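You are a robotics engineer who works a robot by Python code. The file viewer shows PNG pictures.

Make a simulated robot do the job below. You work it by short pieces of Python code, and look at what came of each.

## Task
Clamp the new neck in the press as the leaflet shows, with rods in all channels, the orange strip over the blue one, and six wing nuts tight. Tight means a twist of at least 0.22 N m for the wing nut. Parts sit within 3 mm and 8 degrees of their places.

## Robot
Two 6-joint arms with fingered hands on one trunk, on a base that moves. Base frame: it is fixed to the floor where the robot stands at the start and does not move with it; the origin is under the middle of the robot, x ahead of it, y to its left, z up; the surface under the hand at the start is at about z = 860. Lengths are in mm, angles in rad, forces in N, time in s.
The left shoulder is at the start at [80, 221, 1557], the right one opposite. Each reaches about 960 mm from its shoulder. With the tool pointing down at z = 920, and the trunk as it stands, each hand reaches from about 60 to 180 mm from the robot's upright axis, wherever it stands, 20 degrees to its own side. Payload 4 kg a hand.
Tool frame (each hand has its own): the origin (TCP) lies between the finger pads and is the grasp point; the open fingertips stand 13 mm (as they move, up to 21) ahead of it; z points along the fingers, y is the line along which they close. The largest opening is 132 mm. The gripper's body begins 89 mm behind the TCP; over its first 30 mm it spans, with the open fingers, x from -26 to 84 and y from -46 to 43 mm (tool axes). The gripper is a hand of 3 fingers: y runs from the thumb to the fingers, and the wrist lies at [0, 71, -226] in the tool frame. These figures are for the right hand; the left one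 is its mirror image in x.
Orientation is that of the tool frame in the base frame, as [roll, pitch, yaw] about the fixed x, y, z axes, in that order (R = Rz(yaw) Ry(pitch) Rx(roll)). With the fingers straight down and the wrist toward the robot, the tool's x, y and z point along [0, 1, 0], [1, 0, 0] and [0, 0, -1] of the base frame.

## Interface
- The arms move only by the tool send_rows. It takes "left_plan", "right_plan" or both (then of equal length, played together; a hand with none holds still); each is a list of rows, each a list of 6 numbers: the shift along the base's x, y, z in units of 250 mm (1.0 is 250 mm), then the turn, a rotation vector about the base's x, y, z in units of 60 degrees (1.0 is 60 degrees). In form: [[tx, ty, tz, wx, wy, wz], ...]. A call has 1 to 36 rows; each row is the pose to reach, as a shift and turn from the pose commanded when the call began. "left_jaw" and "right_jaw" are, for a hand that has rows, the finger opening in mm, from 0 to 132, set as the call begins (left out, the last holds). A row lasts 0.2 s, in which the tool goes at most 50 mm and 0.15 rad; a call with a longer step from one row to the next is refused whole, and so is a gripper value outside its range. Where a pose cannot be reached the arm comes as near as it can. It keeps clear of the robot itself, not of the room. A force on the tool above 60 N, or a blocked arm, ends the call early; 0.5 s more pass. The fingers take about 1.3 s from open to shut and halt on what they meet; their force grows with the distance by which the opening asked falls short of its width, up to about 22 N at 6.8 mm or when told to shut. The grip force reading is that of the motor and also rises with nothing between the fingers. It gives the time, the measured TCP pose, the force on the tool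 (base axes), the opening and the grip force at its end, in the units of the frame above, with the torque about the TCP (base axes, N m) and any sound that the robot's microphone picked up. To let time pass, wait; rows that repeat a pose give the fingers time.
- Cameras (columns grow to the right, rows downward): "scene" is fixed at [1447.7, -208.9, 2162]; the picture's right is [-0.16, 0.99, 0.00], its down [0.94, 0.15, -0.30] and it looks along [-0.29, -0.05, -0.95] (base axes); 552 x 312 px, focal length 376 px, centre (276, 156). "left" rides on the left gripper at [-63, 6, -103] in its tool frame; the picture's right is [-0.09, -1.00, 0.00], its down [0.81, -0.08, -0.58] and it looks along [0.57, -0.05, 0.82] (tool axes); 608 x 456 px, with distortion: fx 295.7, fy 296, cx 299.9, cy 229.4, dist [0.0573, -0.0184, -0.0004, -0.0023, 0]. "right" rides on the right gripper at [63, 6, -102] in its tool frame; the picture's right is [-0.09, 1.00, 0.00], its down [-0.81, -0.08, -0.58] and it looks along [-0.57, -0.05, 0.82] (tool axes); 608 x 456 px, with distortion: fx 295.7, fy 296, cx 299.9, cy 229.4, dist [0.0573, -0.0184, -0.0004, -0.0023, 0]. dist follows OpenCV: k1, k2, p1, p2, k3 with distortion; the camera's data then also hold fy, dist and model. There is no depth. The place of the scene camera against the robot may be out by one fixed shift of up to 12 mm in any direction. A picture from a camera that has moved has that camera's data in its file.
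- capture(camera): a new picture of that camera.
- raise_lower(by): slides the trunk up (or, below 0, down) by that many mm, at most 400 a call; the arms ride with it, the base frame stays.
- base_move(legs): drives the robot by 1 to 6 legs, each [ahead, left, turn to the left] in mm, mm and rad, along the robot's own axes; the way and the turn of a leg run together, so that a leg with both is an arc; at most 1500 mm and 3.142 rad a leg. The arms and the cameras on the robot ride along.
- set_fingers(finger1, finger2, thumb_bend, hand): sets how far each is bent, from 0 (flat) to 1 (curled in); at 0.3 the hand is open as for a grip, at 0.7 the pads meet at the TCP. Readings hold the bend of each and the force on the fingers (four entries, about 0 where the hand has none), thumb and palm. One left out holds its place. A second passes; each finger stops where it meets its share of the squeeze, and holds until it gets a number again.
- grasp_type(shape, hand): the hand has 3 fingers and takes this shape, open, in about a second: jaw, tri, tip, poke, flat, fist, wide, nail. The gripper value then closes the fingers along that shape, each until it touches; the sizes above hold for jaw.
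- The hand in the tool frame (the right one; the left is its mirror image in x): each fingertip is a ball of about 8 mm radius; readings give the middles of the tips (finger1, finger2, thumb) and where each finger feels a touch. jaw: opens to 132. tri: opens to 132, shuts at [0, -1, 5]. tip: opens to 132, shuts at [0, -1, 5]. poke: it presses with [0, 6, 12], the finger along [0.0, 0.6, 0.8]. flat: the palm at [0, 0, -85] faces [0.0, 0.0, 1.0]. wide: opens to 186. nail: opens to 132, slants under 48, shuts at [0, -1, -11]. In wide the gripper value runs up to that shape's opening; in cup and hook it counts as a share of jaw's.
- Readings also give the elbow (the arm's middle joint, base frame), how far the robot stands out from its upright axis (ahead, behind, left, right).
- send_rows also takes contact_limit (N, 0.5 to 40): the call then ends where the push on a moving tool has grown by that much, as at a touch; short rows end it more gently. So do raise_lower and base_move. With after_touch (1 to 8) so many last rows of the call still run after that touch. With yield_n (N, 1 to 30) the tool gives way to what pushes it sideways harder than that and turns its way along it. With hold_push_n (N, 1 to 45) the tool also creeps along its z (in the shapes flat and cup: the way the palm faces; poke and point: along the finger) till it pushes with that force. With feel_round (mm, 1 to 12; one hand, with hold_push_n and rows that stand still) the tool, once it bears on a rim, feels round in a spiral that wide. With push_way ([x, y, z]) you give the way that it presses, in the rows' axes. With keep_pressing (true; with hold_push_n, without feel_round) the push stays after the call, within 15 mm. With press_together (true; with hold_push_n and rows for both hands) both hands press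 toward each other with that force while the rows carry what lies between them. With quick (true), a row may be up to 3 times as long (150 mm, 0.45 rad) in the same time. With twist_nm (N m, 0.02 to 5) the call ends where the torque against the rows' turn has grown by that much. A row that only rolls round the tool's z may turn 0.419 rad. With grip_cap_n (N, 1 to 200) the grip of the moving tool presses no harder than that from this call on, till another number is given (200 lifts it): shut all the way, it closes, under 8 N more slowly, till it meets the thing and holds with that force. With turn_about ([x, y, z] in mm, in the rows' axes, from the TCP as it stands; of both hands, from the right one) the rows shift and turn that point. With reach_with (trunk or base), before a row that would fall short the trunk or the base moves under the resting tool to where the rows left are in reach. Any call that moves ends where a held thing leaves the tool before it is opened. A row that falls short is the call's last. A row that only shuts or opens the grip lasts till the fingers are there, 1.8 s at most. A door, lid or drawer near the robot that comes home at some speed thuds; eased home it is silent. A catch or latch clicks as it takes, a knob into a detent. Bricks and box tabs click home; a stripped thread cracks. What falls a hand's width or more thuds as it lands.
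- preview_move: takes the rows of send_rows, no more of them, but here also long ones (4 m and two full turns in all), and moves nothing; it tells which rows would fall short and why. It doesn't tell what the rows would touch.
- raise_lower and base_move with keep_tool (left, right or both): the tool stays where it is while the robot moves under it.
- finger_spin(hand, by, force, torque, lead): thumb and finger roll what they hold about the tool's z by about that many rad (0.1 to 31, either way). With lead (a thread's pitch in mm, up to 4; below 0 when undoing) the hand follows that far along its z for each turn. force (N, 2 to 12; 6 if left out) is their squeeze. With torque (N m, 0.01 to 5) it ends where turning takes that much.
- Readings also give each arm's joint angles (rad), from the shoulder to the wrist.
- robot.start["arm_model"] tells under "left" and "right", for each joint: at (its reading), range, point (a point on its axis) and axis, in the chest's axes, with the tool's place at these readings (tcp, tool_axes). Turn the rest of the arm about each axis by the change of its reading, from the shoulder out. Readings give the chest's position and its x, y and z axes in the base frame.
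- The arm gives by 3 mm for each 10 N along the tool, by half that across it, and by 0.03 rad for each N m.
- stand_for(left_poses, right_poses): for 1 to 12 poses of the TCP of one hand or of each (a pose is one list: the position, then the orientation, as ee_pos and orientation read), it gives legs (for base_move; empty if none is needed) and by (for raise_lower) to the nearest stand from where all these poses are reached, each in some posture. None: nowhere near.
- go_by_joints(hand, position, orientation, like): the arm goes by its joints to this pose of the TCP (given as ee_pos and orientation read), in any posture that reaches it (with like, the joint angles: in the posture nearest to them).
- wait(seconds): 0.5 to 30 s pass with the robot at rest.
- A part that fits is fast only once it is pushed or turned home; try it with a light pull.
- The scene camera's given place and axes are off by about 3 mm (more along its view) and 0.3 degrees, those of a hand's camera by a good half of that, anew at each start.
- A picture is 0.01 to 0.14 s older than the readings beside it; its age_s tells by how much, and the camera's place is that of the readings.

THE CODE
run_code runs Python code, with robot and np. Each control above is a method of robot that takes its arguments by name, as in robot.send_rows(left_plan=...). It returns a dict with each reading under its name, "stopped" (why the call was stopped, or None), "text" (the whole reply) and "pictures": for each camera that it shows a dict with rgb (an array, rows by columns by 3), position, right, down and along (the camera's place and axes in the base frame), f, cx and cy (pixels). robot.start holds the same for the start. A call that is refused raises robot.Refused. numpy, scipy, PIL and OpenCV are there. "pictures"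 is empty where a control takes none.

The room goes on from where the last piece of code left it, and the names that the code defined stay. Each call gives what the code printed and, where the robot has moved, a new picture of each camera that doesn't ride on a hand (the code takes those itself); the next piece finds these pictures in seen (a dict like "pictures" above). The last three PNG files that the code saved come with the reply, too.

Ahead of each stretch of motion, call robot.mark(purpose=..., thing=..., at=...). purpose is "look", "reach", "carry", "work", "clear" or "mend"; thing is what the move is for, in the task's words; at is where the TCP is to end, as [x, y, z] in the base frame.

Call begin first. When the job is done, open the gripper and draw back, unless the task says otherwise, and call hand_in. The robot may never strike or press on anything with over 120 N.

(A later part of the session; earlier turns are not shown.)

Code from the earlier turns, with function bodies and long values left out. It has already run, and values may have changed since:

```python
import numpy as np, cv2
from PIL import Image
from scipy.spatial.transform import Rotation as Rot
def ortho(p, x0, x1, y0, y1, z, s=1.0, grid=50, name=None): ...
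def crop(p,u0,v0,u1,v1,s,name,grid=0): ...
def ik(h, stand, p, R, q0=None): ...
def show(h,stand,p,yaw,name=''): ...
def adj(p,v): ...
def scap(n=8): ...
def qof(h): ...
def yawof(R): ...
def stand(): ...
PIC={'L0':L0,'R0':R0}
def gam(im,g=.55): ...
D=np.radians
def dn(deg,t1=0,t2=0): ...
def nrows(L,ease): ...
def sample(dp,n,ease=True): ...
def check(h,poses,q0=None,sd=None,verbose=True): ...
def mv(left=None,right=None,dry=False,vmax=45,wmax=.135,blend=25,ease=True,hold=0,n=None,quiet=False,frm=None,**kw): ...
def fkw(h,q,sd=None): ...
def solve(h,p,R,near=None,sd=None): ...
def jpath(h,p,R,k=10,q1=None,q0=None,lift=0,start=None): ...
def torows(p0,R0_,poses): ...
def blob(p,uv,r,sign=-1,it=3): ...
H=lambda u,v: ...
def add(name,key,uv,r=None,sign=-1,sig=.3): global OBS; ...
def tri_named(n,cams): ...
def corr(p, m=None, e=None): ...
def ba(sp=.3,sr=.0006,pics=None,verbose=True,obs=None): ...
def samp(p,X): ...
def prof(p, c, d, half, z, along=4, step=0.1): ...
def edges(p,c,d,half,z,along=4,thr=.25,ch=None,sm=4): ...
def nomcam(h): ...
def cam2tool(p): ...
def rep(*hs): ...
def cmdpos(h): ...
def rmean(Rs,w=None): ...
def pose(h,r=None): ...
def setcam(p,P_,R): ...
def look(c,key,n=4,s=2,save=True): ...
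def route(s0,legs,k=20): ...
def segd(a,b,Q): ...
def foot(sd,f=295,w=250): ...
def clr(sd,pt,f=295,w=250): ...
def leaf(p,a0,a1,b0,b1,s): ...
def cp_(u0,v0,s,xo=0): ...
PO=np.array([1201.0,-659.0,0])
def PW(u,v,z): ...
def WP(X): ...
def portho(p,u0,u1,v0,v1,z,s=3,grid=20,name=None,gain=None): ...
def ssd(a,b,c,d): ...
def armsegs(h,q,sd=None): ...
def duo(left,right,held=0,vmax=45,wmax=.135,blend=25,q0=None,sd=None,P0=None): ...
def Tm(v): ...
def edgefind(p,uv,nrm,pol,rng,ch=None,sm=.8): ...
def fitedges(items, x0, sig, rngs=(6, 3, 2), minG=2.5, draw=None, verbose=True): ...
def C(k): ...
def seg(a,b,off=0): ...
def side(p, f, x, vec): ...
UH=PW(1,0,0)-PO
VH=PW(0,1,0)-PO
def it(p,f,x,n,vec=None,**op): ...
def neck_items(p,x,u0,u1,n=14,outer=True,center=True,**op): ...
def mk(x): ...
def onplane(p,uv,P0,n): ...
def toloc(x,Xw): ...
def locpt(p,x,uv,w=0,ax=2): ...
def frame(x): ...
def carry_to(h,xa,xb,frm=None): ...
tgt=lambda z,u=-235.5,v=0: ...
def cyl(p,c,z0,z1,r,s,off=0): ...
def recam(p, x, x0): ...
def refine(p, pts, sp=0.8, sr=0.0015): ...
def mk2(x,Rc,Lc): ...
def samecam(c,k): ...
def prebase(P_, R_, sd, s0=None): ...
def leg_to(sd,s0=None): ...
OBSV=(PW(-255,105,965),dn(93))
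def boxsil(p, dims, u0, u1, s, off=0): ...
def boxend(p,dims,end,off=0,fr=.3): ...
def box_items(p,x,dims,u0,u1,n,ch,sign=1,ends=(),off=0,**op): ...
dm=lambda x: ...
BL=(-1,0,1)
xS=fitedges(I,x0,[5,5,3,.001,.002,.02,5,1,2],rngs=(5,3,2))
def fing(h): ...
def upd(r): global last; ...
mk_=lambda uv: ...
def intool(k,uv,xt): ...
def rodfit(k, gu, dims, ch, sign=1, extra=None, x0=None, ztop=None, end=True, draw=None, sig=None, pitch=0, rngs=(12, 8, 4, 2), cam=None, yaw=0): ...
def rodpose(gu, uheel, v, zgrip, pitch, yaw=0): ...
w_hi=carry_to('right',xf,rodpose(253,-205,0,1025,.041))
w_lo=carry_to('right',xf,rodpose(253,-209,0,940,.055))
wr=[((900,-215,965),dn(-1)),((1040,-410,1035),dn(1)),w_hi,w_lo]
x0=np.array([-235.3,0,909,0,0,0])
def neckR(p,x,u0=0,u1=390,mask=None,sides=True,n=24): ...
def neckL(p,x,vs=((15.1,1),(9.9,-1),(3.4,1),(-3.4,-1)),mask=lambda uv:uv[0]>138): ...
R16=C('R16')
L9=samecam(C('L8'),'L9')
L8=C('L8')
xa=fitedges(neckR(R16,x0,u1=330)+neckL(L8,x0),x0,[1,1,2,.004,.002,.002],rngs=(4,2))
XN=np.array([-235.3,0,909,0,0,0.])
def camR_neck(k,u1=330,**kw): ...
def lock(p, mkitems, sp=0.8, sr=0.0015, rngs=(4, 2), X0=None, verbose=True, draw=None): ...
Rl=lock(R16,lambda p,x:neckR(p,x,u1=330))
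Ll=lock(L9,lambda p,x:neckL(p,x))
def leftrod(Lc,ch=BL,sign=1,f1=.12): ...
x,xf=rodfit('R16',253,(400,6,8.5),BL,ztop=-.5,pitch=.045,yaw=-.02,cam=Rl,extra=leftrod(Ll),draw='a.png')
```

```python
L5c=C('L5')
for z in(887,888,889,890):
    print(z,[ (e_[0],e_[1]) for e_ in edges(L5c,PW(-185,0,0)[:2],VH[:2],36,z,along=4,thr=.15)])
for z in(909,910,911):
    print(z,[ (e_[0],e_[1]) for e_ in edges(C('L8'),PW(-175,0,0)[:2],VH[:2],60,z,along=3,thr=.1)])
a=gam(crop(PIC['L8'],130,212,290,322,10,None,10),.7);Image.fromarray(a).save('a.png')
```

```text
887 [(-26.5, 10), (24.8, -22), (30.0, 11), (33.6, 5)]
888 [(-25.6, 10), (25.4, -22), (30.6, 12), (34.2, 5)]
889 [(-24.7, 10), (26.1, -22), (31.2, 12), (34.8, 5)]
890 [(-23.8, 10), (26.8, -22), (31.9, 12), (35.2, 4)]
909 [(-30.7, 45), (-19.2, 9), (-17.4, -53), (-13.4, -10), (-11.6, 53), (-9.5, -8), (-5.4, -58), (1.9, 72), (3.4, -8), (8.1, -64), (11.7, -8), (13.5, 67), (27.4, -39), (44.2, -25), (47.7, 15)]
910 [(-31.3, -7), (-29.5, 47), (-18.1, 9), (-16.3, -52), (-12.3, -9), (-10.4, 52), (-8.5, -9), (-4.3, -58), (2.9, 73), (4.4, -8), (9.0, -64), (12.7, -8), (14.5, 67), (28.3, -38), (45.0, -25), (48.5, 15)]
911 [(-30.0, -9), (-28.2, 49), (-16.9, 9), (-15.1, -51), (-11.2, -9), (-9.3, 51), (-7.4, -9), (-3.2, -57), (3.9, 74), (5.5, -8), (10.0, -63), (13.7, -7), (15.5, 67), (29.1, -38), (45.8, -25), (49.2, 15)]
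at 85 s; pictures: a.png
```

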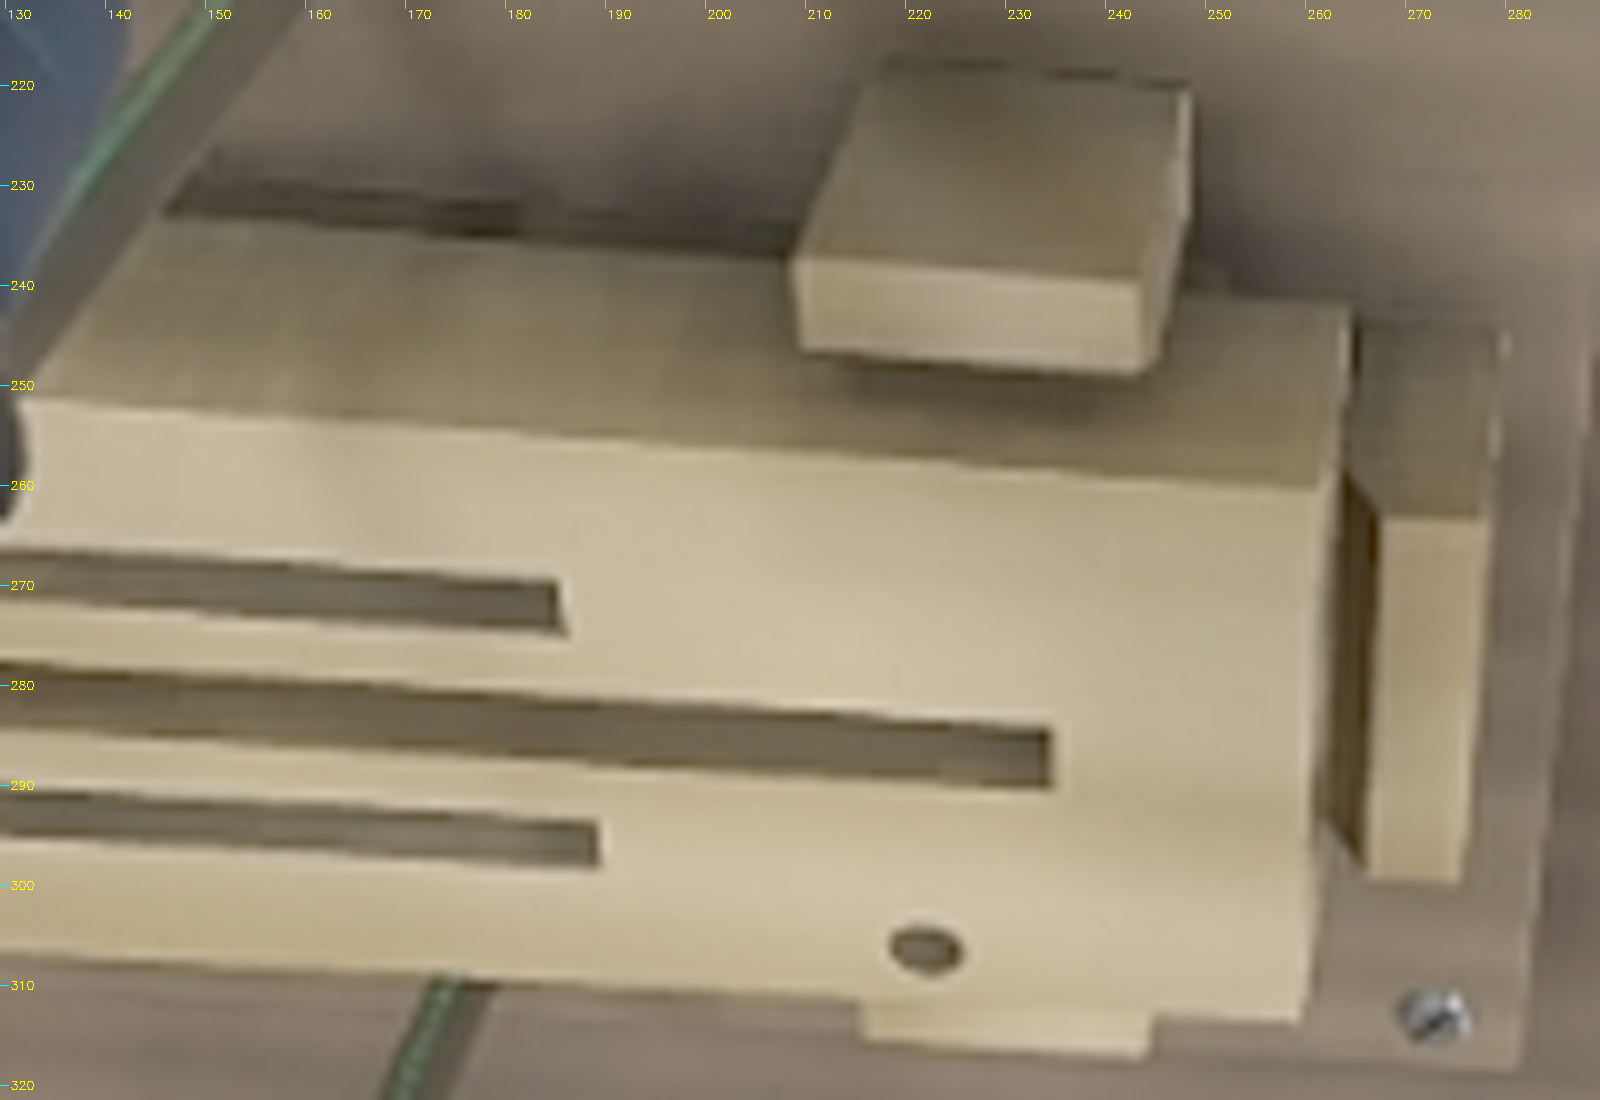

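```python
XN=np.array([-235.3,0,910,0,0,0.])
Rl=lock(R16,lambda p,x:neckR(p,x,u1=330),verbose=False);Ll=lock(L9,lambda p,x:neckL(p,x),verbose=False)
x,xf=rodfit('R16',253,(400,6,8.5),BL,ztop=-.5,pitch=.065,yaw=-.015,cam=Rl,extra=leftrod(Ll))
cnt=[16]
def both(tag=None,show=False):
    cnt[0]+=1;k=cnt[0];look('right','R%d'%k,save=show);look('left','L%d'%k,save=show);return 'R%d'%k,'L%d'%k
def rodlook(gu,dims,ch,sign,pitch,yaw,vsL=((15.1,1),(9.9,-1)),ztop=-.5,show=False,u1=330,sides=True,end=True):
    kr,kl=both(show=show)
    Rl=lock(C(kr),lambda p,x:neckR(p,x,u1=u1,sides=sides),verbose=False);Ll=lock(C(kl),lambda p,x:neckL(p,x,vsL),verbose=False)
    return rodfit(kr,gu,dims,ch,sign,ztop=ztop,pitch=pitch,yaw=yaw,cam=Rl,extra=leftrod(Ll,ch,sign),draw='a.png',end=end,rngs=(6,4,2))
w=carry_to('right',xf,rodpose(253,-212,0,937.5,.069))
robot.mark(purpose='carry',thing='blue rod',at=w[0].tolist())
mv(right=[w],n=2)
x,xf=rodlook(253,(400,6,8.5),BL,1,.06,-.015)
```

```text
fit [ 40.4615   0.5626 943.0961   0.0001   0.0685   0.0043   5.7603] | res [(0, 30, 0.1), (1, 31, 0.0), (2, 3, -0.8), (3, 12, -0.6), (4, 12, 0.2), (5, 3, 0.2)]
  heel [-211.9   -0.5  925.8] grip [ 40.5   0.6 943.1] head [187.1   1.2 953.2] pitch 0.0685 yaw 0.0043
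  plan right n 2 minmarg 0.65 maxdq 0.01 elbowz 1167 err 0.0 q end [-1.08  0.53  1.13 -0.63 -1.35 -2.01] elbow [1416. -305. 1167.]
  >> ["right joints allow a turn about the tool's z of: [1.222, -0.873]"]
t 85.9 stopped None | stand [1601.4   -321.6     -3.089 1472.6  ]
  right [1196.9 -616.4  935. ] rd- [-0.3  0.3 -0.5] yaw 2.34 z [-0.003  0.012] F [0.7, -0.2, -1.3] T [0.05, -0.01, 0.0] w 2.8 g 18.1 q [-1.08  0.53  1.14 -0.63 -1.35 -2.01]
  fit [ 40.5439  -0.6161 936.918    0.0001   0.0701  -0.0033   5.8031] | res [(0, 30, 0.1), (1, 31, -0.1), (2, 3, -0.1), (3, 12, -0.4), (4, 12, 0.3), (5, 3, 0.1)]
  heel [-211.8    0.2  919.2] grip [ 40.5  -0.6 936.9] head [187.2  -1.1 947.2] pitch 0.0701 yaw -0.0033
at 86 s; pictures: scene
```

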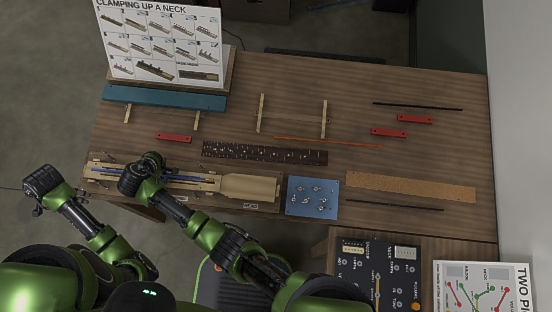

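```python
p,R=pose('right')
mv(right=[(p+[0,0,-6]+VH*.2,R)],n=3)
x,xf=rodlook(253,(400,6,8.5),BL,1,.06,-.015)
crop(PIC['L%d'%cnt[0]],130,232,290,322,8,'b.png',10);
```

```text
plan right n 3 minmarg 0.66 maxdq 0.01 elbowz 1167 err 0.0 q end [-1.08  0.53  1.12 -0.63 -1.33 -2.  ] elbow [1415. -305. 1167.]
  >> ["right joints allow a turn about the tool's z of: [1.222, -0.873]"]
t 86.9 stopped None | stand [1601.4   -321.6     -3.089 1472.6  ]
  right [1195.9 -616.1  929. ] rd- [-0.6 -0.2 -0.7] yaw 2.36 z [-0.003  0.012] F [0.1, 0.3, -1.2] T [0.09, -0.01, 0.0] w 2.8 g 18.6 q [-1.08  0.53  1.12 -0.63 -1.33 -2.  ]
  fit [ 40.6075  -0.9627 931.6136   0.0001   0.0713  -0.0057   5.7644] | res [(0, 30, 0.1), (1, 31, -0.0), (2, 3, -0.7), (3, 12, -1.8), (4, 12, 0.3), (5, 2, 0.2)]
  heel [-211.7    0.5  913.6] grip [ 40.6  -1.  931.6] head [187.2  -1.8 942.1] pitch 0.0713 yaw -0.0057
at 87 s; pictures: scene, b.png
```

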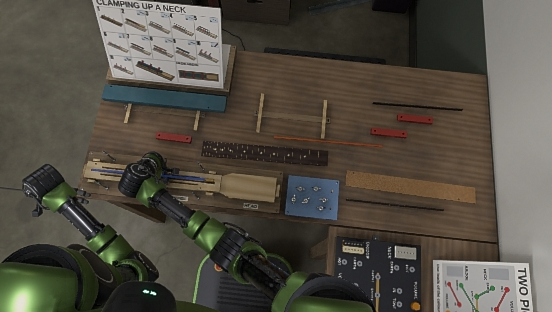

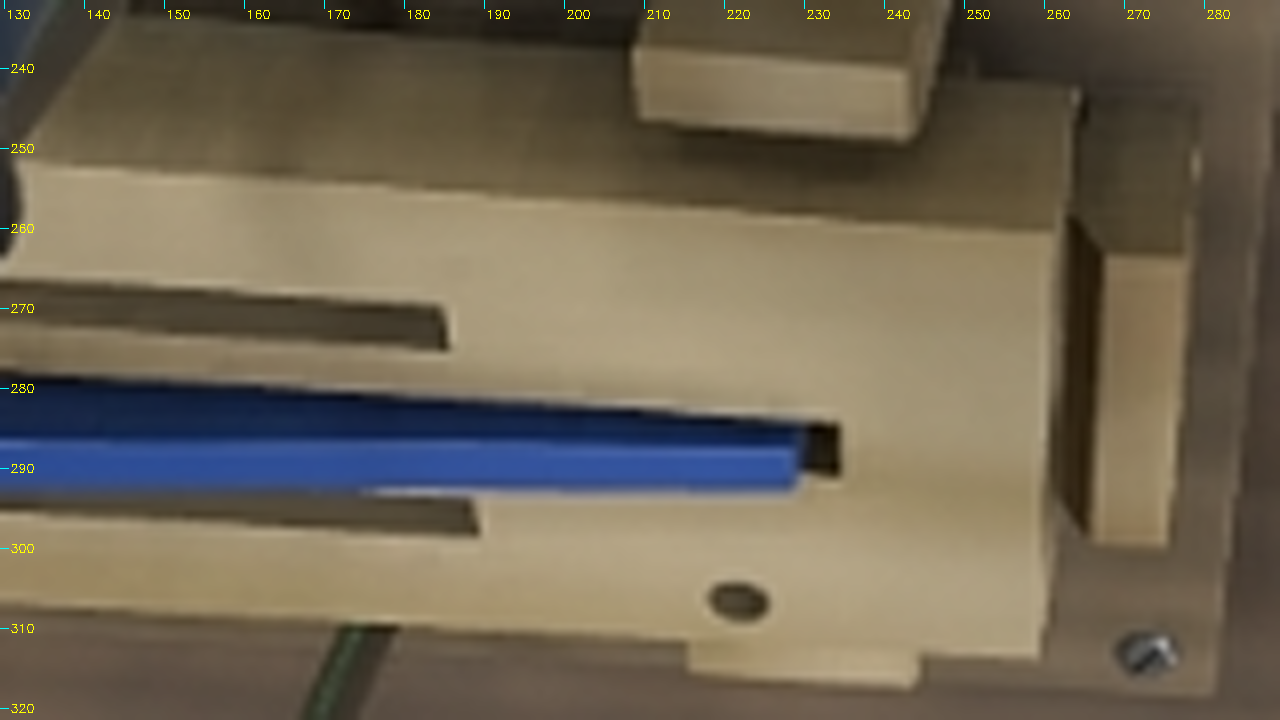

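```python
w=carry_to('right',xf,rodpose(253,-214.8,0,926,.068))
mv(right=[w],n=3)
x,xf=rodlook(253,(400,6,8.5),BL,1,.06,-.015,end=False)
a=crop(PIC['L%d'%cnt[0]],130,232,290,322,6,None,10);b=crop(PIC['R%d'%cnt[0]],220,0,400,456,2,None,20)
Image.fromarray(np.hstack([np.pad(a,((0,912-540),(0,0),(0,0))),b])).save('b.png')
```

```text
plan right n 3 minmarg 0.68 maxdq 0.01 elbowz 1168 err 0.0 q end [-1.08  0.54  1.09 -0.64 -1.32 -1.98] elbow [1414. -308. 1169.]
  >> ["right joints allow a turn about the tool's z of: [1.047, -0.873]"]
t 87.9 stopped None | stand [1601.5   -321.5     -3.089 1472.6  ]
  right [1197.8 -619.3  924.2] rd- [-0.3 -0.3 -0.1] yaw 1.89 z [-0.002  0.015] F [-0.5, 1.1, -0.2] T [0.02, -0.03, 0.0] w 2.9 g 18.7 q [-1.08  0.54  1.08 -0.64 -1.32 -1.98]
  fit [ 39.7975  -0.0381 924.4006  -0.       0.0675  -0.0005   5.9034] | res [(0, 30, -0.0), (1, 30, -0.0), (3, 12, 0.0)]
  heel [-212.6    0.1  907.3] grip [ 39.8  -0.  924.4] head [186.5  -0.1 934.3] pitch 0.0675 yaw -0.0005
at 88 s; pictures: scene, b.png
```

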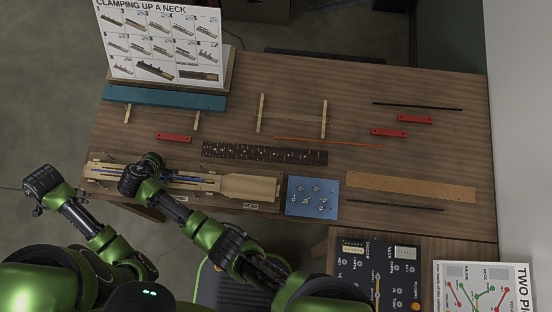

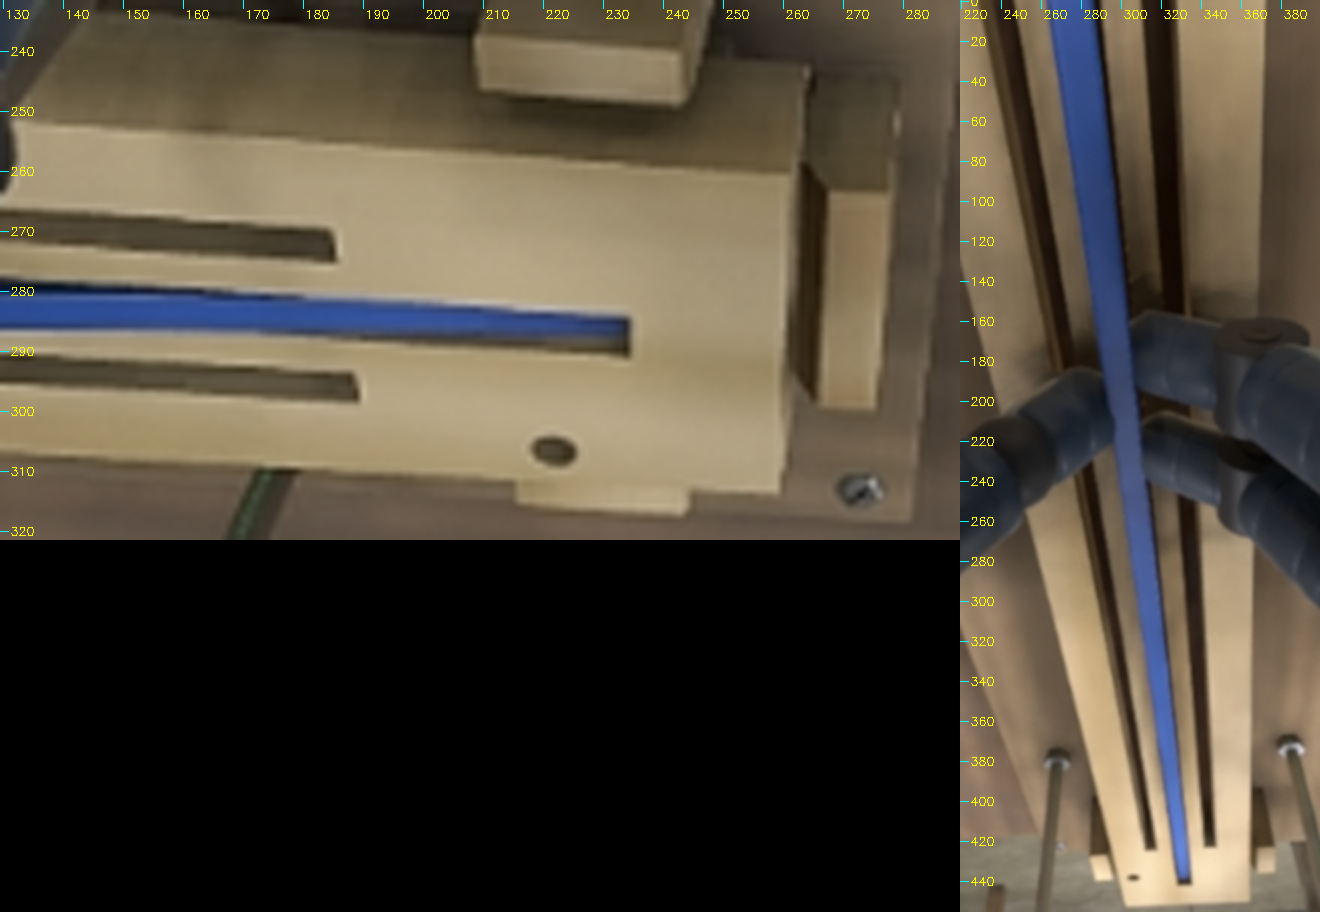

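```python
p,R=pose('right')
robot.mark(purpose='clear',thing='blue rod',at=PW(150,0,1020).tolist())
mv(right=[(p,R)],n=1,right_jaw=16,quiet=True)
p,R=pose('right')
mv(right=[(p+[0,0,70],R),(PW(175,0,1020),dn(3))],right_jaw=24,blend=15)
kr,kl=both(show=True)
```

```text
>> ["right joints allow a turn about the tool's z of: [1.047, -0.873]"]
  plan right n 6 minmarg 0.42 maxdq 0.19 elbowz 1119 err 0.0 q end [-0.93  0.25  1.81 -0.54 -1.59 -2.35] elbow [1439. -214. 1119.]
  >> ["right joints allow a turn about the tool's z of: [0.698, -0.698]"]
t 91.9 stopped None | stand [1601.8   -322.1     -3.089 1473.4  ]
  right [1190.  -483.3 1018.9] rd- [0.  0.6 0.3] yaw 2.82 z [-0.003 -0.002] F [-0.4, 0.2, 0.3] T [0.02, 0.02, -0.01] w 23.8 g 0.0 q [-0.93  0.25  1.81 -0.55 -1.58 -2.35]
at 92 s; pictures: scene, R20.png, L20.png
```

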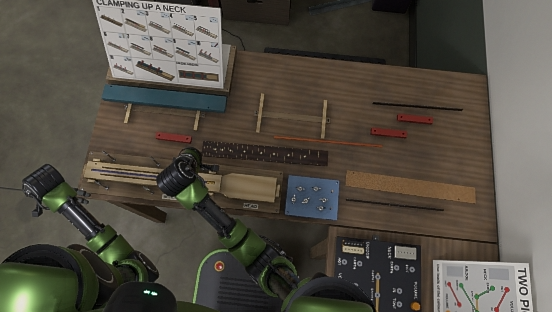

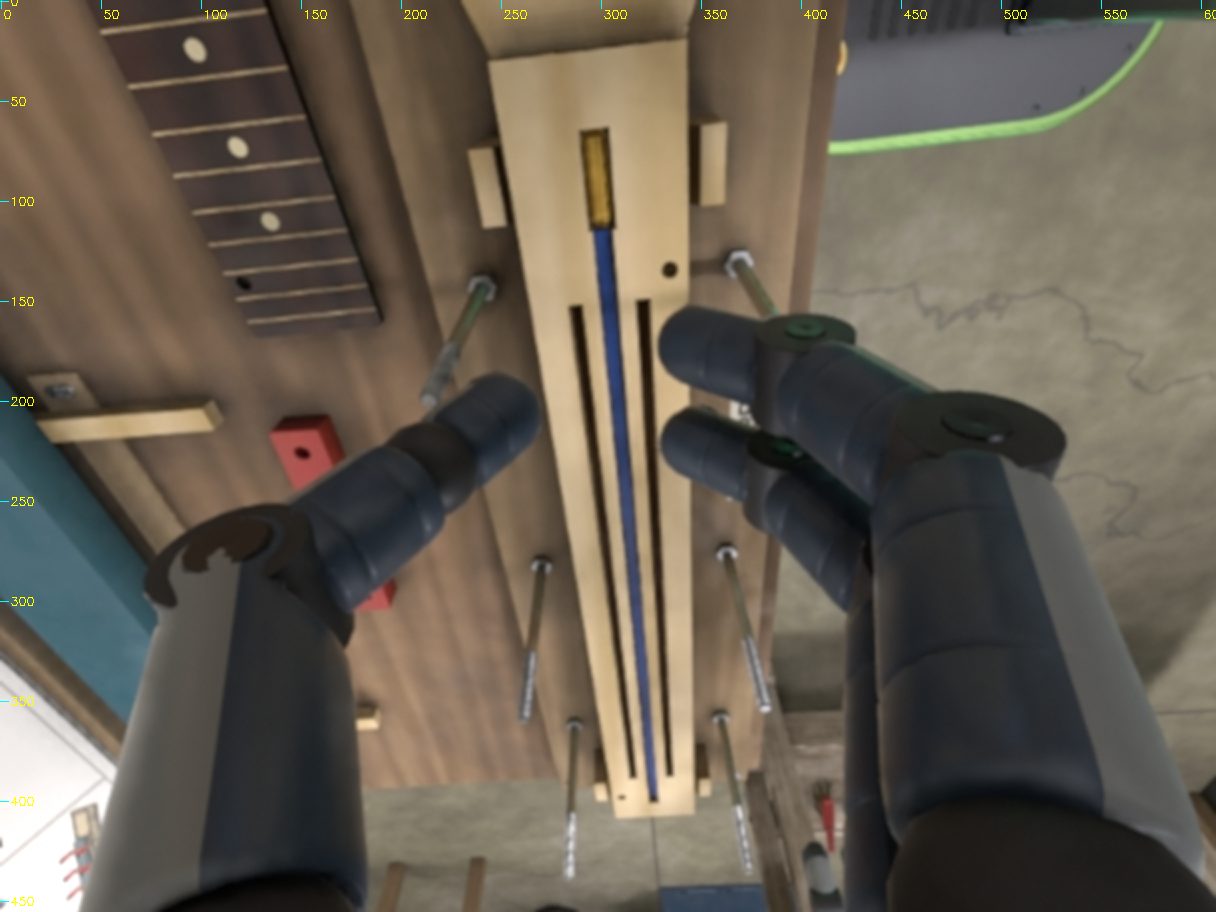

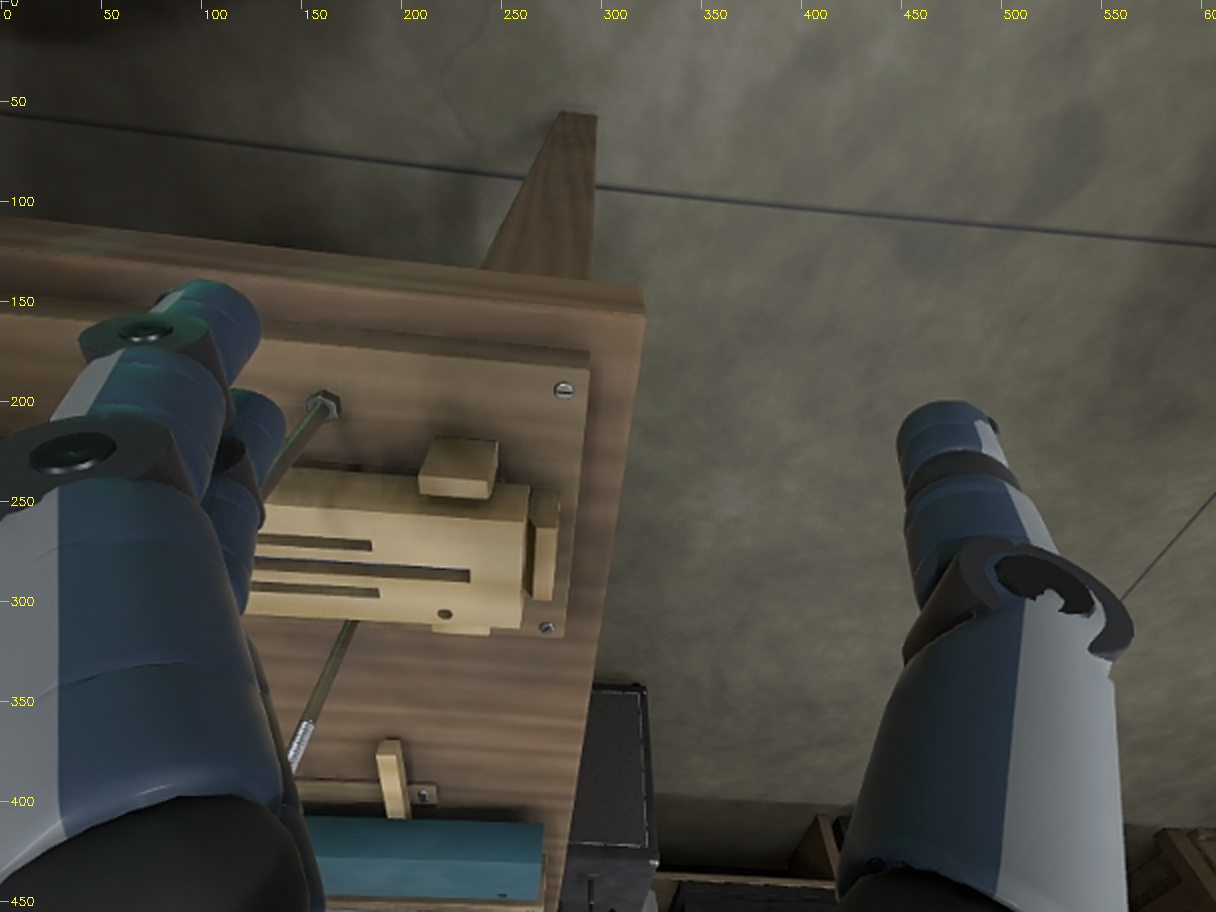

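```python
def neckRfull(p,x):
    mk_=lambda uv:not(150<uv[1]<260)
    return neckR(p,x,u1=460,mask=mk_,n=30)+[it(p,seg((470,-20,0),(470,20,0)),x,6,-UH,minG=1.5)]*0
R20=lock(C('R20'),neckRfull)
for n,uv in[('pocket end',H(595,129)),('pocket start',H(588,229)),('nut line',H(590,50)),('side end',H(643.5,299.5)),('side end',H(576,305.5)),('hole',blob(PIC['R20'],H(670,270),5)),('heel hole',H(622,797))]:print(n,locpt(R20,XN,uv).round(1))
print(edges(R20,PW(200,0,0)[:2],UH[:2],45,905,along=1,thr=.12,ch=(1,0,-1),sm=3))
print(edges(R20,PW(200,0,0)[:2],VH[:2],10,910,along=4,thr=.12,sm=3))
a=crop(PIC['R20'],270,50,350,170,8,None,10);b=gam(crop(PIC['L20'],120,250,250,310,8,None,10),.7)
Image.fromarray(np.hstack([a,np.pad(b,((0,480),(0,0),(0,0)))])).save('a.png')
```

```text
fit [ 0.5134  0.0228 -0.3016 -0.     -0.0004  0.0006] | res [(0, 23, -0.0), (1, 22, -0.2), (2, 21, -0.4), (3, 21, 0.2), (4, 21, -0.2), (5, 21, 0.5)]
pocket end [449.8   0.6   0. ]
pocket start [421.   -4.8   0. ]
nut line [469.3   1.2   0. ]
side end [394.8  12.8   0. ]
side end [394.9 -12.    0. ]
hole [404.8  22.5   0. ]
heel hole [ 30.1 -21.9   0. ]
[(-15.7, 51), (12.0, -13), (33.9, -11)]
[(-4.5, -60), (-2.3, 29), (2.4, -37), (4.6, 80)]
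at 92 s; pictures: a.png
```

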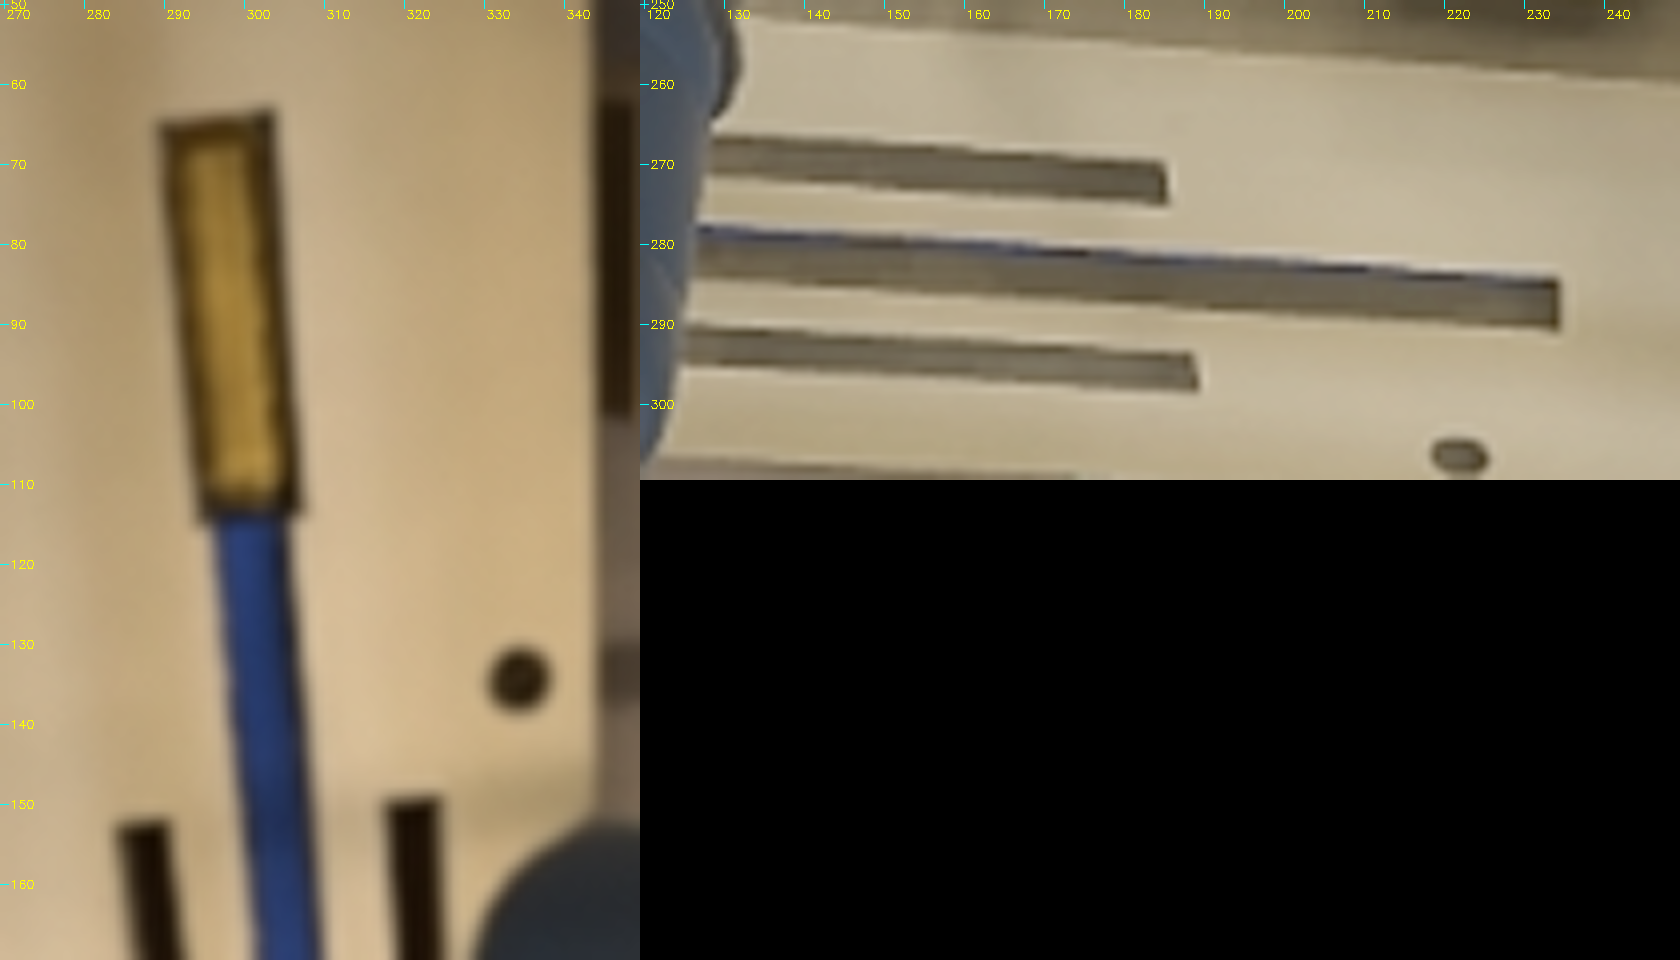

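```python
S2=(1600,-470,D(183),1472)
def sols(h,p,R,sd=None): return [o['q'] for o in ik(h,sd or stand(),p,R)]
gs=Tm(xS)((177,0,0));print(gs)
for z in(856,950):show('right',S2,(gs[0],gs[1],z),D(4.1))
show('right',S2,PW(-38,0,907),D(3));show('right',S2,PW(-38,0,1010),D(3))
qa=solve('right',PW(-38,0,1010),dn(3),sd=S2);qb=[q for q in sols('right',(gs[0],gs[1],950),dn(4.1),S2) if q[3]<-2]
print(qa,qb)
if qb:
  for s in np.linspace(0,1,11):
    p,R,pts=fkw('right',qa+s*(qb[0]-qa),S2);print(p.round(),'x',R[:,0].round(2),'z',R[:,2].round(2),'ends z',(p[2]-177*R[2,0]).round(),(p[2]+223*R[2,0]).round())
```

```text
[960.45842877 -96.93674139 862.47788083]
 right [960. -97. 856.] yaw 4 
     q [ 0.38  0.35  1.19  0.32 -0.9   2.63] marg 0.38 elbow [1353. -201. 1132.]
     q [ 0.38  0.35  1.19 -2.82  0.9  -0.52] marg 0.04 elbow [1353. -201. 1132.]
 right [960. -97. 950.] yaw 4 
     q [ 0.38  0.35  1.46  0.27 -1.16  2.72] marg 0.28 elbow [1354. -201. 1132.]
 right [1203. -697.  907.] yaw 3 
     q [-1.03  0.32  1.37 -0.6  -1.33 -2.08] marg 0.67 elbow [1436. -390. 1128.]
     q [-1.03  0.32  1.37  2.54  1.33  1.06] marg 0.32 elbow [1436. -390. 1128.]
 right [1203. -697. 1010.] yaw 3 
     q [-1.03  0.37  1.61 -0.58 -1.57 -2.24] marg 0.44 elbow [1428. -403. 1135.]
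     q [-1.03  0.37  1.61  2.56  1.57  0.91] marg 0.30 elbow [1428. -403. 1135.]
[-1.02830018  0.36554887  1.61211977 -0.5829588  -1.56909317 -2.23645533] []
at 92 s; pictures: none, as the robot has not moved
```

```python
S2=(1600,-430,D(183),1472)
qa=[q for q in sols('right',PW(-38,0,1030),dn(3),S2) if q[3]>2][0];qb=[q for q in sols('right',(gs[0],gs[1],950),dn(4.1),S2) if abs(q[3])<2][0]
print(qa,qb)
for s in np.linspace(0,1,11):
    q=qb+s*(qa-qb);p,R,pts=fkw('right',q,S2);print(q.round(2),p.round(),'x',R[:,0].round(2),'z',R[:,2].round(2),'ends z',(p[2]-177*R[2,0]).round(),(p[2]+223*R[2,0]).round())
print()
q0=qof('right')
for s in np.linspace(0,1,11):
    q=q0+s*(qb-q0);p,R,pts=fkw('right',q,S2);print(q.round(2),p.round(),'x',R[:,0].round(2),'z',R[:,2].round(2))
```

```text
[-1.063778    0.47436629  1.50190021  2.54490277  1.58610109  0.93298485] [ 0.30149116  0.31417278  1.50911135  0.2228532  -1.15993914  2.80204779]
[ 0.3   0.31  1.51  0.22 -1.16  2.8 ] [960. -97. 950.] x [-0.07  1.    0.  ] z [ 0.  0. -1.] ends z 950.0 950.0
[ 0.16  0.33  1.51  0.46 -0.89  2.62] [ 877. -197.  995.] x [-0.29  0.96  0.01] z [-0.33 -0.09 -0.94] ends z 993.0 998.0
[ 0.03  0.35  1.51  0.69 -0.61  2.43] [ 825. -299. 1059.] x [-0.4   0.92  0.04] z [-0.59 -0.22 -0.78] ends z 1052.0 1068.0
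[-0.11  0.36  1.51  0.92 -0.34  2.24] [ 802. -385. 1127.] x [-0.41  0.91  0.03] z [-0.75 -0.32 -0.57] ends z 1122.0 1134.0
[-0.24  0.38  1.51  1.15 -0.06  2.05] [ 801. -449. 1182.] x [-0.36  0.93 -0.05] z [-0.85 -0.35 -0.4 ] ends z 1190.0 1172.0
[-0.38  0.39  1.51  1.38  0.21  1.87] [ 814. -495. 1208.] x [-0.27  0.95 -0.17] z [-0.89 -0.31 -0.32] ends z 1239.0 1170.0
[-0.52  0.41  1.5   1.62  0.49  1.68] [ 840. -536. 1201.] x [-0.14  0.94 -0.3 ] z [-0.89 -0.25 -0.37] ends z 1253.0 1134.0
[-0.65  0.43  1.5   1.85  0.76  1.49] [ 886. -580. 1163.] x [-0.01  0.93 -0.36] z [-0.82 -0.21 -0.54] ends z 1227.0 1083.0
[-0.79  0.44  1.5   2.08  1.04  1.31] [ 961. -630. 1110.] x [ 0.1   0.94 -0.32] z [-0.63 -0.19 -0.75] ends z 1166.0 1040.0
[-0.93  0.46  1.5   2.31  1.31  1.12] [1069. -674. 1060.] x [ 0.1   0.98 -0.18] z [-0.34 -0.14 -0.93] ends z 1092.0 1020.0
[-1.06  0.47  1.5   2.54  1.59  0.93] [1203. -697. 1030.] x [-0.05  1.    0.  ] z [-0. -0. -1.] ends z 1030.0 1030.0

[-0.93  0.25  1.81 -0.55 -1.58 -2.35] [1187. -592. 1018.] x [-0.05  1.   -0.  ] z [-0. -0. -1.]
[-0.81  0.26  1.78 -0.47 -1.54 -1.83] [1137. -612. 1019.] x [ 0.41  0.84 -0.35] z [-0.04 -0.36 -0.93]
[-0.68  0.26  1.75 -0.39 -1.5  -1.32] [1068. -611. 1035.] x [ 0.74  0.39 -0.55] z [-0.24 -0.61 -0.75]
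[-0.56  0.27  1.72 -0.31 -1.46 -0.8 ] [ 989. -575. 1058.] x [ 0.8  -0.21 -0.56] z [-0.54 -0.65 -0.54]
[-0.44  0.28  1.69 -0.24 -1.41 -0.29] [ 918. -503. 1076.] x [ 0.57 -0.74 -0.36] z [-0.81 -0.46 -0.36]
[-0.31  0.28  1.66 -0.16 -1.37  0.23] [ 871. -403. 1079.] x [ 0.12 -0.99 -0.03] z [-0.95 -0.11 -0.28]
[-0.19  0.29  1.63 -0.08 -1.33  0.74] [ 857. -295. 1064.] x [-0.39 -0.87  0.32] z [-0.9   0.28 -0.34]
[-0.07  0.29  1.6  -0.01 -1.29  1.26] [ 874. -201. 1033.] x [-0.74 -0.4   0.54] z [-0.67  0.54 -0.51]
[ 0.06  0.3   1.57  0.07 -1.24  1.77] [ 908. -137.  996.] x [-0.8   0.22  0.56] z [-0.35  0.58 -0.74]
[ 0.18  0.31  1.54  0.15 -1.2   2.29] [ 943. -106.  965.] x [-0.54  0.76  0.36] z [-0.09  0.37 -0.93]
[ 0.3   0.31  1.51  0.22 -1.16  2.8 ] [960. -97. 950.] x [-0.07  1.    0.  ] z [ 0.  0. -1.]
at 92 s; pictures: none, as the robot has not moved
```

```python
def q1(h,sd,p,R,nm=''):
    s=[o for o in ik(h,sd,p,R) if abs(o['q'][3])<2]
    if not s: print('  ',nm,'NONE');return None
    o=max(s,key=lambda o:o['marg']);print('  ',nm,o['q'].round(2),'marg %.2f'%o['marg'],'elbow',o['pts'][2].round());return o['q']
for sd in[(1560,-410,D(205),1545),(1545,-400,D(203),1545)]:
    print(sd,fkw('right',qof('right'),sd)[2][0].round(),fkw('left',qof('left'),sd)[2][0].round())
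    ql=q1('left',sd,*OBSV,'obs');q1('right',sd,*pose('right'),'keep')
    for nm,p,R in[('strip',(960,-97,856),dn(184.1)),('strip+25',(960,-97,881),dn(184.1)),('strip+80',(960,-97,936),dn(184.1,-15)),('cB',(1163,155,858),dn(183)),('cork',(1083,200,856),dn(181.5)),('fret',(1046,-335,858),dn(184.5)),
        ('place',PW(-38,0,907),dn(183)),('place950',PW(-38,0,950),dn(183)),('place hi',PW(-38,0,1010),dn(183,-10))]:
        qr=q1('right',sd,p,R,nm)
        if qr is not None and 'place' in nm:print('      clr',min((round(ssd(a[1],a[2],b[1],b[2])-a[3]-b[3]),a[0],b[0]) for a in armsegs('left',ql,sd) for b in armsegs('right',qr,sd)))
```

```text
(1560, -410, np.float64(3.5779249665883754), 1545) [1394. -243. 1648.] [1580. -644. 1648.]
   obs [ 0.2  -0.14  1.89 -0.58 -1.36 -2.14] marg 0.65 elbow [1593. -635. 1168.]
   keep [-0.62 -0.28  2.17 -0.58 -1.48 -2.2 ] marg 0.40 elbow [1426. -186. 1174.]
   strip [ 0.71  0.51  0.71 -0.23 -1.88 -0.34] marg 0.13 elbow [1186. -185. 1236.]
   strip+25 [ 0.71  0.46  0.87 -0.24 -1.98 -0.37] marg 0.02 elbow [1200. -189. 1226.]
   strip+80 NONE
   cB [ 1.35  0.39  0.91 -0.57 -1.71 -0.93] marg 0.29 elbow [1286. -102. 1212.]
   cork NONE
   fret NONE
   place [-0.62  0.44  0.98  0.59 -1.8   1.02] marg 0.21 elbow [1297. -412. 1222.]
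      clr (108, 'wr', 'cam')
   place950 [-0.62  0.41  1.15  0.61 -1.92  1.11] marg 0.09 elbow [1302. -404. 1216.]
      clr (91, 'wr', 'cam')
   place hi NONE
(1545, -400, np.float64(3.543018381548489), 1545) [1385. -228. 1648.] [1557. -634. 1648.]
   obs [ 0.3  -0.17  1.92 -0.56 -1.32 -2.19] marg 0.65 elbow [1578. -617. 1169.]
   keep [-0.71 -0.25  2.14 -0.6  -1.51 -2.16] marg 0.42 elbow [1410. -177. 1172.]
   strip [ 0.65  0.45  0.8  -0.22 -1.92 -0.32] marg 0.09 elbow [1193. -179. 1224.]
   strip+25 NONE
   strip+80 NONE
   cB [ 1.32  0.32  1.01 -0.57 -1.75 -0.95] marg 0.26 elbow [1290. -105. 1201.]
   cork NONE
   fret NONE
   place [-0.68  0.48  0.92  0.6  -1.77  1.04] marg 0.24 elbow [1288. -409. 1229.]
      clr (108, 'wr', 'cam')
   place950 [-0.68  0.44  1.1   0.62 -1.89  1.12] marg 0.12 elbow [1293. -400. 1222.]
      clr (91, 'wr', 'cam')
   place hi [-0.75  0.38  1.4   0.51 -1.99  1.25] marg 0.02 elbow [1313. -386. 1210.]
      clr (55, 'wr', 'cam')
at 92 s; pictures: none, as the robot has not moved
```

```python
for sd in[(1580,-335,D(203),1545),(1590,-340,D(200),1535),(1600,-340,D(200),1530)]:
    print(sd,fkw('right',qof('right'),sd)[2][0].round(),fkw('left',qof('left'),sd)[2][0].round())
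    ql=q1('left',sd,*OBSV,'obs');q1('right',sd,*pose('right'),'keep')
    for nm,p,R in[('strip',(963.7,-142,856),dn(184.1)),('strip+20',(963.7,-142,876),dn(184.1)),('strip+80',(963.7,-142,936),dn(184.1,-25)),('cB',(1160,205,858),dn(183)),('cB+20',(1160,205,878),dn(183)),
        ('place',PW(53,0,907),dn(3)),('place',PW(-38,0,907),dn(3)),('place hi',PW(-38,0,1010),dn(3))]:
        qr=q1('right',sd,p,R,nm)
        if qr is not None and 'place' in nm:print('      clr',min((round(ssd(a[1],a[2],b[1],b[2])-a[3]-b[3]),a[0],b[0]) for a in armsegs('left',ql,sd) for b in armsegs('right',qr,sd)))
Image.fromarray(np.hstack([ortho(C('L2'),900,1020,-200,0,874,4,20),ortho(C('L4'),900,1020,-200,0,874,4,20)])).save('a.png')
```

```text
(1580, -335, np.float64(3.543018381548489), 1545) [1420. -163. 1648.] [1592. -569. 1648.]
   obs [ 0.37  0.01  1.73 -0.53 -1.28 -2.25] marg 0.73 elbow [1562. -598. 1170.]
   keep [-0.7  -0.05  1.96 -0.6  -1.52 -2.17] marg 0.49 elbow [1411. -179. 1168.]
   strip [ 0.43  0.53  0.68 -0.07 -1.9  -0.1 ] marg 0.11 elbow [1199. -156. 1239.]
   strip+20 [ 0.43  0.48  0.82 -0.07 -1.99 -0.11] marg 0.01 elbow [1212. -157. 1230.]
   strip+80 [ 0.46  0.12  1.55 -0.03 -1.92 -0.13] marg 0.09 elbow [1338. -158. 1177.]
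   cB [ 1.24  0.37  0.94 -0.53 -1.77 -0.87] marg 0.24 elbow [1305.  -36. 1209.]
   cB+20 [ 1.24  0.35  1.04 -0.54 -1.83 -0.91] marg 0.18 elbow [1310.  -42. 1205.]
   place [-0.84  0.24  1.28 -0.67 -1.28 -1.83] marg 0.72 elbow [1379. -281. 1189.]
      clr (98, 'fore', 'fore')
   place [-0.9   0.53  0.82 -0.71 -1.2  -1.68] marg 0.79 elbow [1360. -378. 1242.]
      clr (33, 'fore', 'fore')
   place hi [-0.9   0.48  1.22 -0.66 -1.47 -1.9 ] marg 0.54 elbow [1365. -361. 1229.]
      clr (32, 'fore', 'fore')
(1590, -340, np.float64(3.490658503988659), 1535) [1439. -160. 1638.] [1590. -575. 1638.]
   obs [ 0.41 -0.    1.77 -0.53 -1.31 -2.27] marg 0.70 elbow [1563. -600. 1160.]
   keep [-0.71 -0.01  1.95 -0.58 -1.52 -2.22] marg 0.49 elbow [1423. -188. 1159.]
   strip [ 0.37  0.61  0.57 -0.06 -1.87 -0.09] marg 0.14 elbow [1194. -154. 1248.]
   strip+20 [ 0.37  0.55  0.73 -0.07 -1.98 -0.1 ] marg 0.03 elbow [1210. -154. 1235.]
   strip+80 [ 0.39  0.17  1.51 -0.03 -1.94 -0.12] marg 0.07 elbow [1339. -155. 1172.]
   cB [ 1.15  0.4   0.93 -0.52 -1.8  -0.85] marg 0.21 elbow [1314.  -30. 1204.]
   cB+20 [ 1.15  0.37  1.03 -0.53 -1.86 -0.89] marg 0.15 elbow [1319.  -36. 1199.]
   place [-0.85  0.26  1.27 -0.66 -1.28 -1.88] marg 0.73 elbow [1391. -284. 1182.]
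      clr (97, 'fore', 'fore')
   place [-0.92  0.56  0.82 -0.71 -1.19 -1.72] marg 0.78 elbow [1371. -380. 1237.]
      clr (33, 'fore', 'fore')
   place hi [-0.92  0.51  1.21 -0.65 -1.46 -1.93] marg 0.55 elbow [1375. -365. 1225.]
      clr (33, 'fore', 'fore')
(1600, -340, np.float64(3.490658503988659), 1530) [1449. -160. 1633.] [1600. -575. 1633.]
   obs [ 0.4   0.02  1.76 -0.53 -1.33 -2.26] marg 0.68 elbow [1567. -605. 1156.]
   keep [-0.69  0.    1.94 -0.57 -1.52 -2.25] marg 0.49 elbow [1429. -193. 1155.]
   strip [ 0.37  0.66  0.49 -0.06 -1.84 -0.09] marg 0.16 elbow [1190. -154. 1256.]
   strip+20 [ 0.37  0.59  0.68 -0.07 -1.96 -0.1 ] marg 0.04 elbow [1208. -154. 1240.]
   strip+80 [ 0.39  0.2   1.49 -0.03 -1.94 -0.12] marg 0.06 elbow [1339. -155. 1169.]
   cB [ 1.14  0.42  0.91 -0.51 -1.81 -0.84] marg 0.20 elbow [1317.  -28. 1202.]
   cB+20 [ 1.14  0.39  1.01 -0.52 -1.87 -0.88] marg 0.14 elbow [1323.  -33. 1198.]
   place [-0.84  0.27  1.28 -0.65 -1.28 -1.9 ] marg 0.73 elbow [1397. -286. 1179.]
      clr (99, 'fore', 'fore')
   place [-0.9   0.56  0.82 -0.7  -1.19 -1.74] marg 0.79 elbow [1376. -381. 1233.]
      clr (34, 'fore', 'fore')
   place hi [-0.9   0.52  1.2  -0.65 -1.45 -1.95] marg 0.55 elbow [1381. -367. 1222.]
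      clr (34, 'fore', 'fore')
at 92 s; pictures: a.png
```

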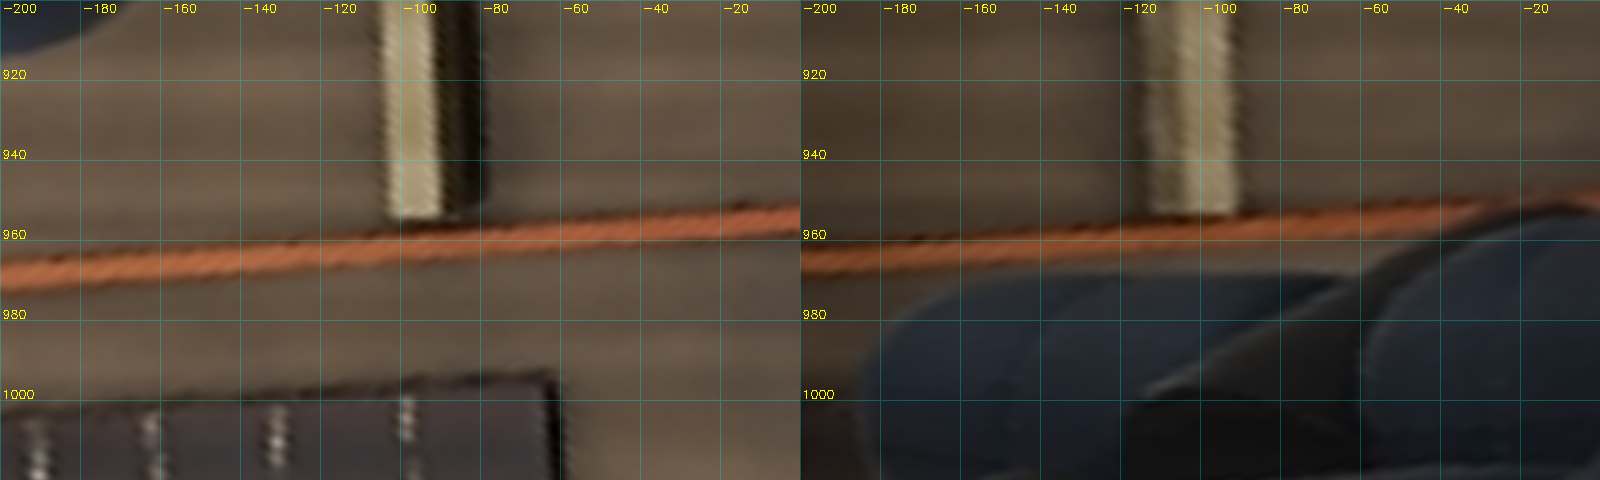

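```python
SX=(1585,-340,D(201),1520)
gs=Tm(xS)((224,0,0));print(gs)
robot.mark(purpose='reach',thing='orange strip',at=[gs[0],gs[1],900])
r=upd(robot.base_move(legs=[leg_to(SX)],keep_tool='both'));print(r['stopped'])
r=upd(robot.raise_lower(by=SX[3]-stand()[3],keep_tool='both'));print(r['stopped'])
rep('left','right')
hov=((gs[0],gs[1],905),dn(184.1,-12))
wr=jpath('right',*hov,lift=10)
for a in wr:print(a[0].round(),a[1][:,2].round(2))
mv(right=wr,dry=True,blend=10)
q1('right',stand(),(gs[0],gs[1],856),dn(184.1));q1('right',stand(),(gs[0],gs[1],870),dn(184.1));
```

```text
[957.10310502 -50.05666282 862.48389252]
None
None
t 96.5 stopped None | stand [1585.4   -339.6     -2.776 1519.7  ]
  left [1321.4 -907.1  965.9] rd- [ 0.9  0.3 -0.2] yaw 92.87 z [0.004 0.   ] F [-1.0, 0.8, -0.4] T [0.02, -0.01, 0.01] w 131.9 g 0.1 q [ 0.4   0.    1.82 -0.52 -1.35 -2.3 ]
  right [1190.4 -482.6 1017.5] rd- [0.6 0.7 0.3] yaw 2.83 z [0.005 0.   ] F [0.4, 0.4, -0.8] T [-0.03, 0.01, -0.01] w 23.8 g 0.0 q [-0.71 -0.02  1.99 -0.58 -1.57 -2.24]
Traceback (most recent call last):
  File "code63", line 9, in <module>
    wr=jpath('right',*hov,lift=10)
  File "code13", line 11, in jpath
    q0=qof(h) if q0 is None else q0;q1=solve(h,p,R,q0) if q1 is None else q1
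                                       ~~~~~^^^^^^^^^^
  File "code13", line 7, in solve
    if not s: raise RuntimeError('no IK')
              ^^^^^^^^^^^^^^^^^^^^^^^^^^^
RuntimeError: no IK
at 97 s; pictures: scene
```

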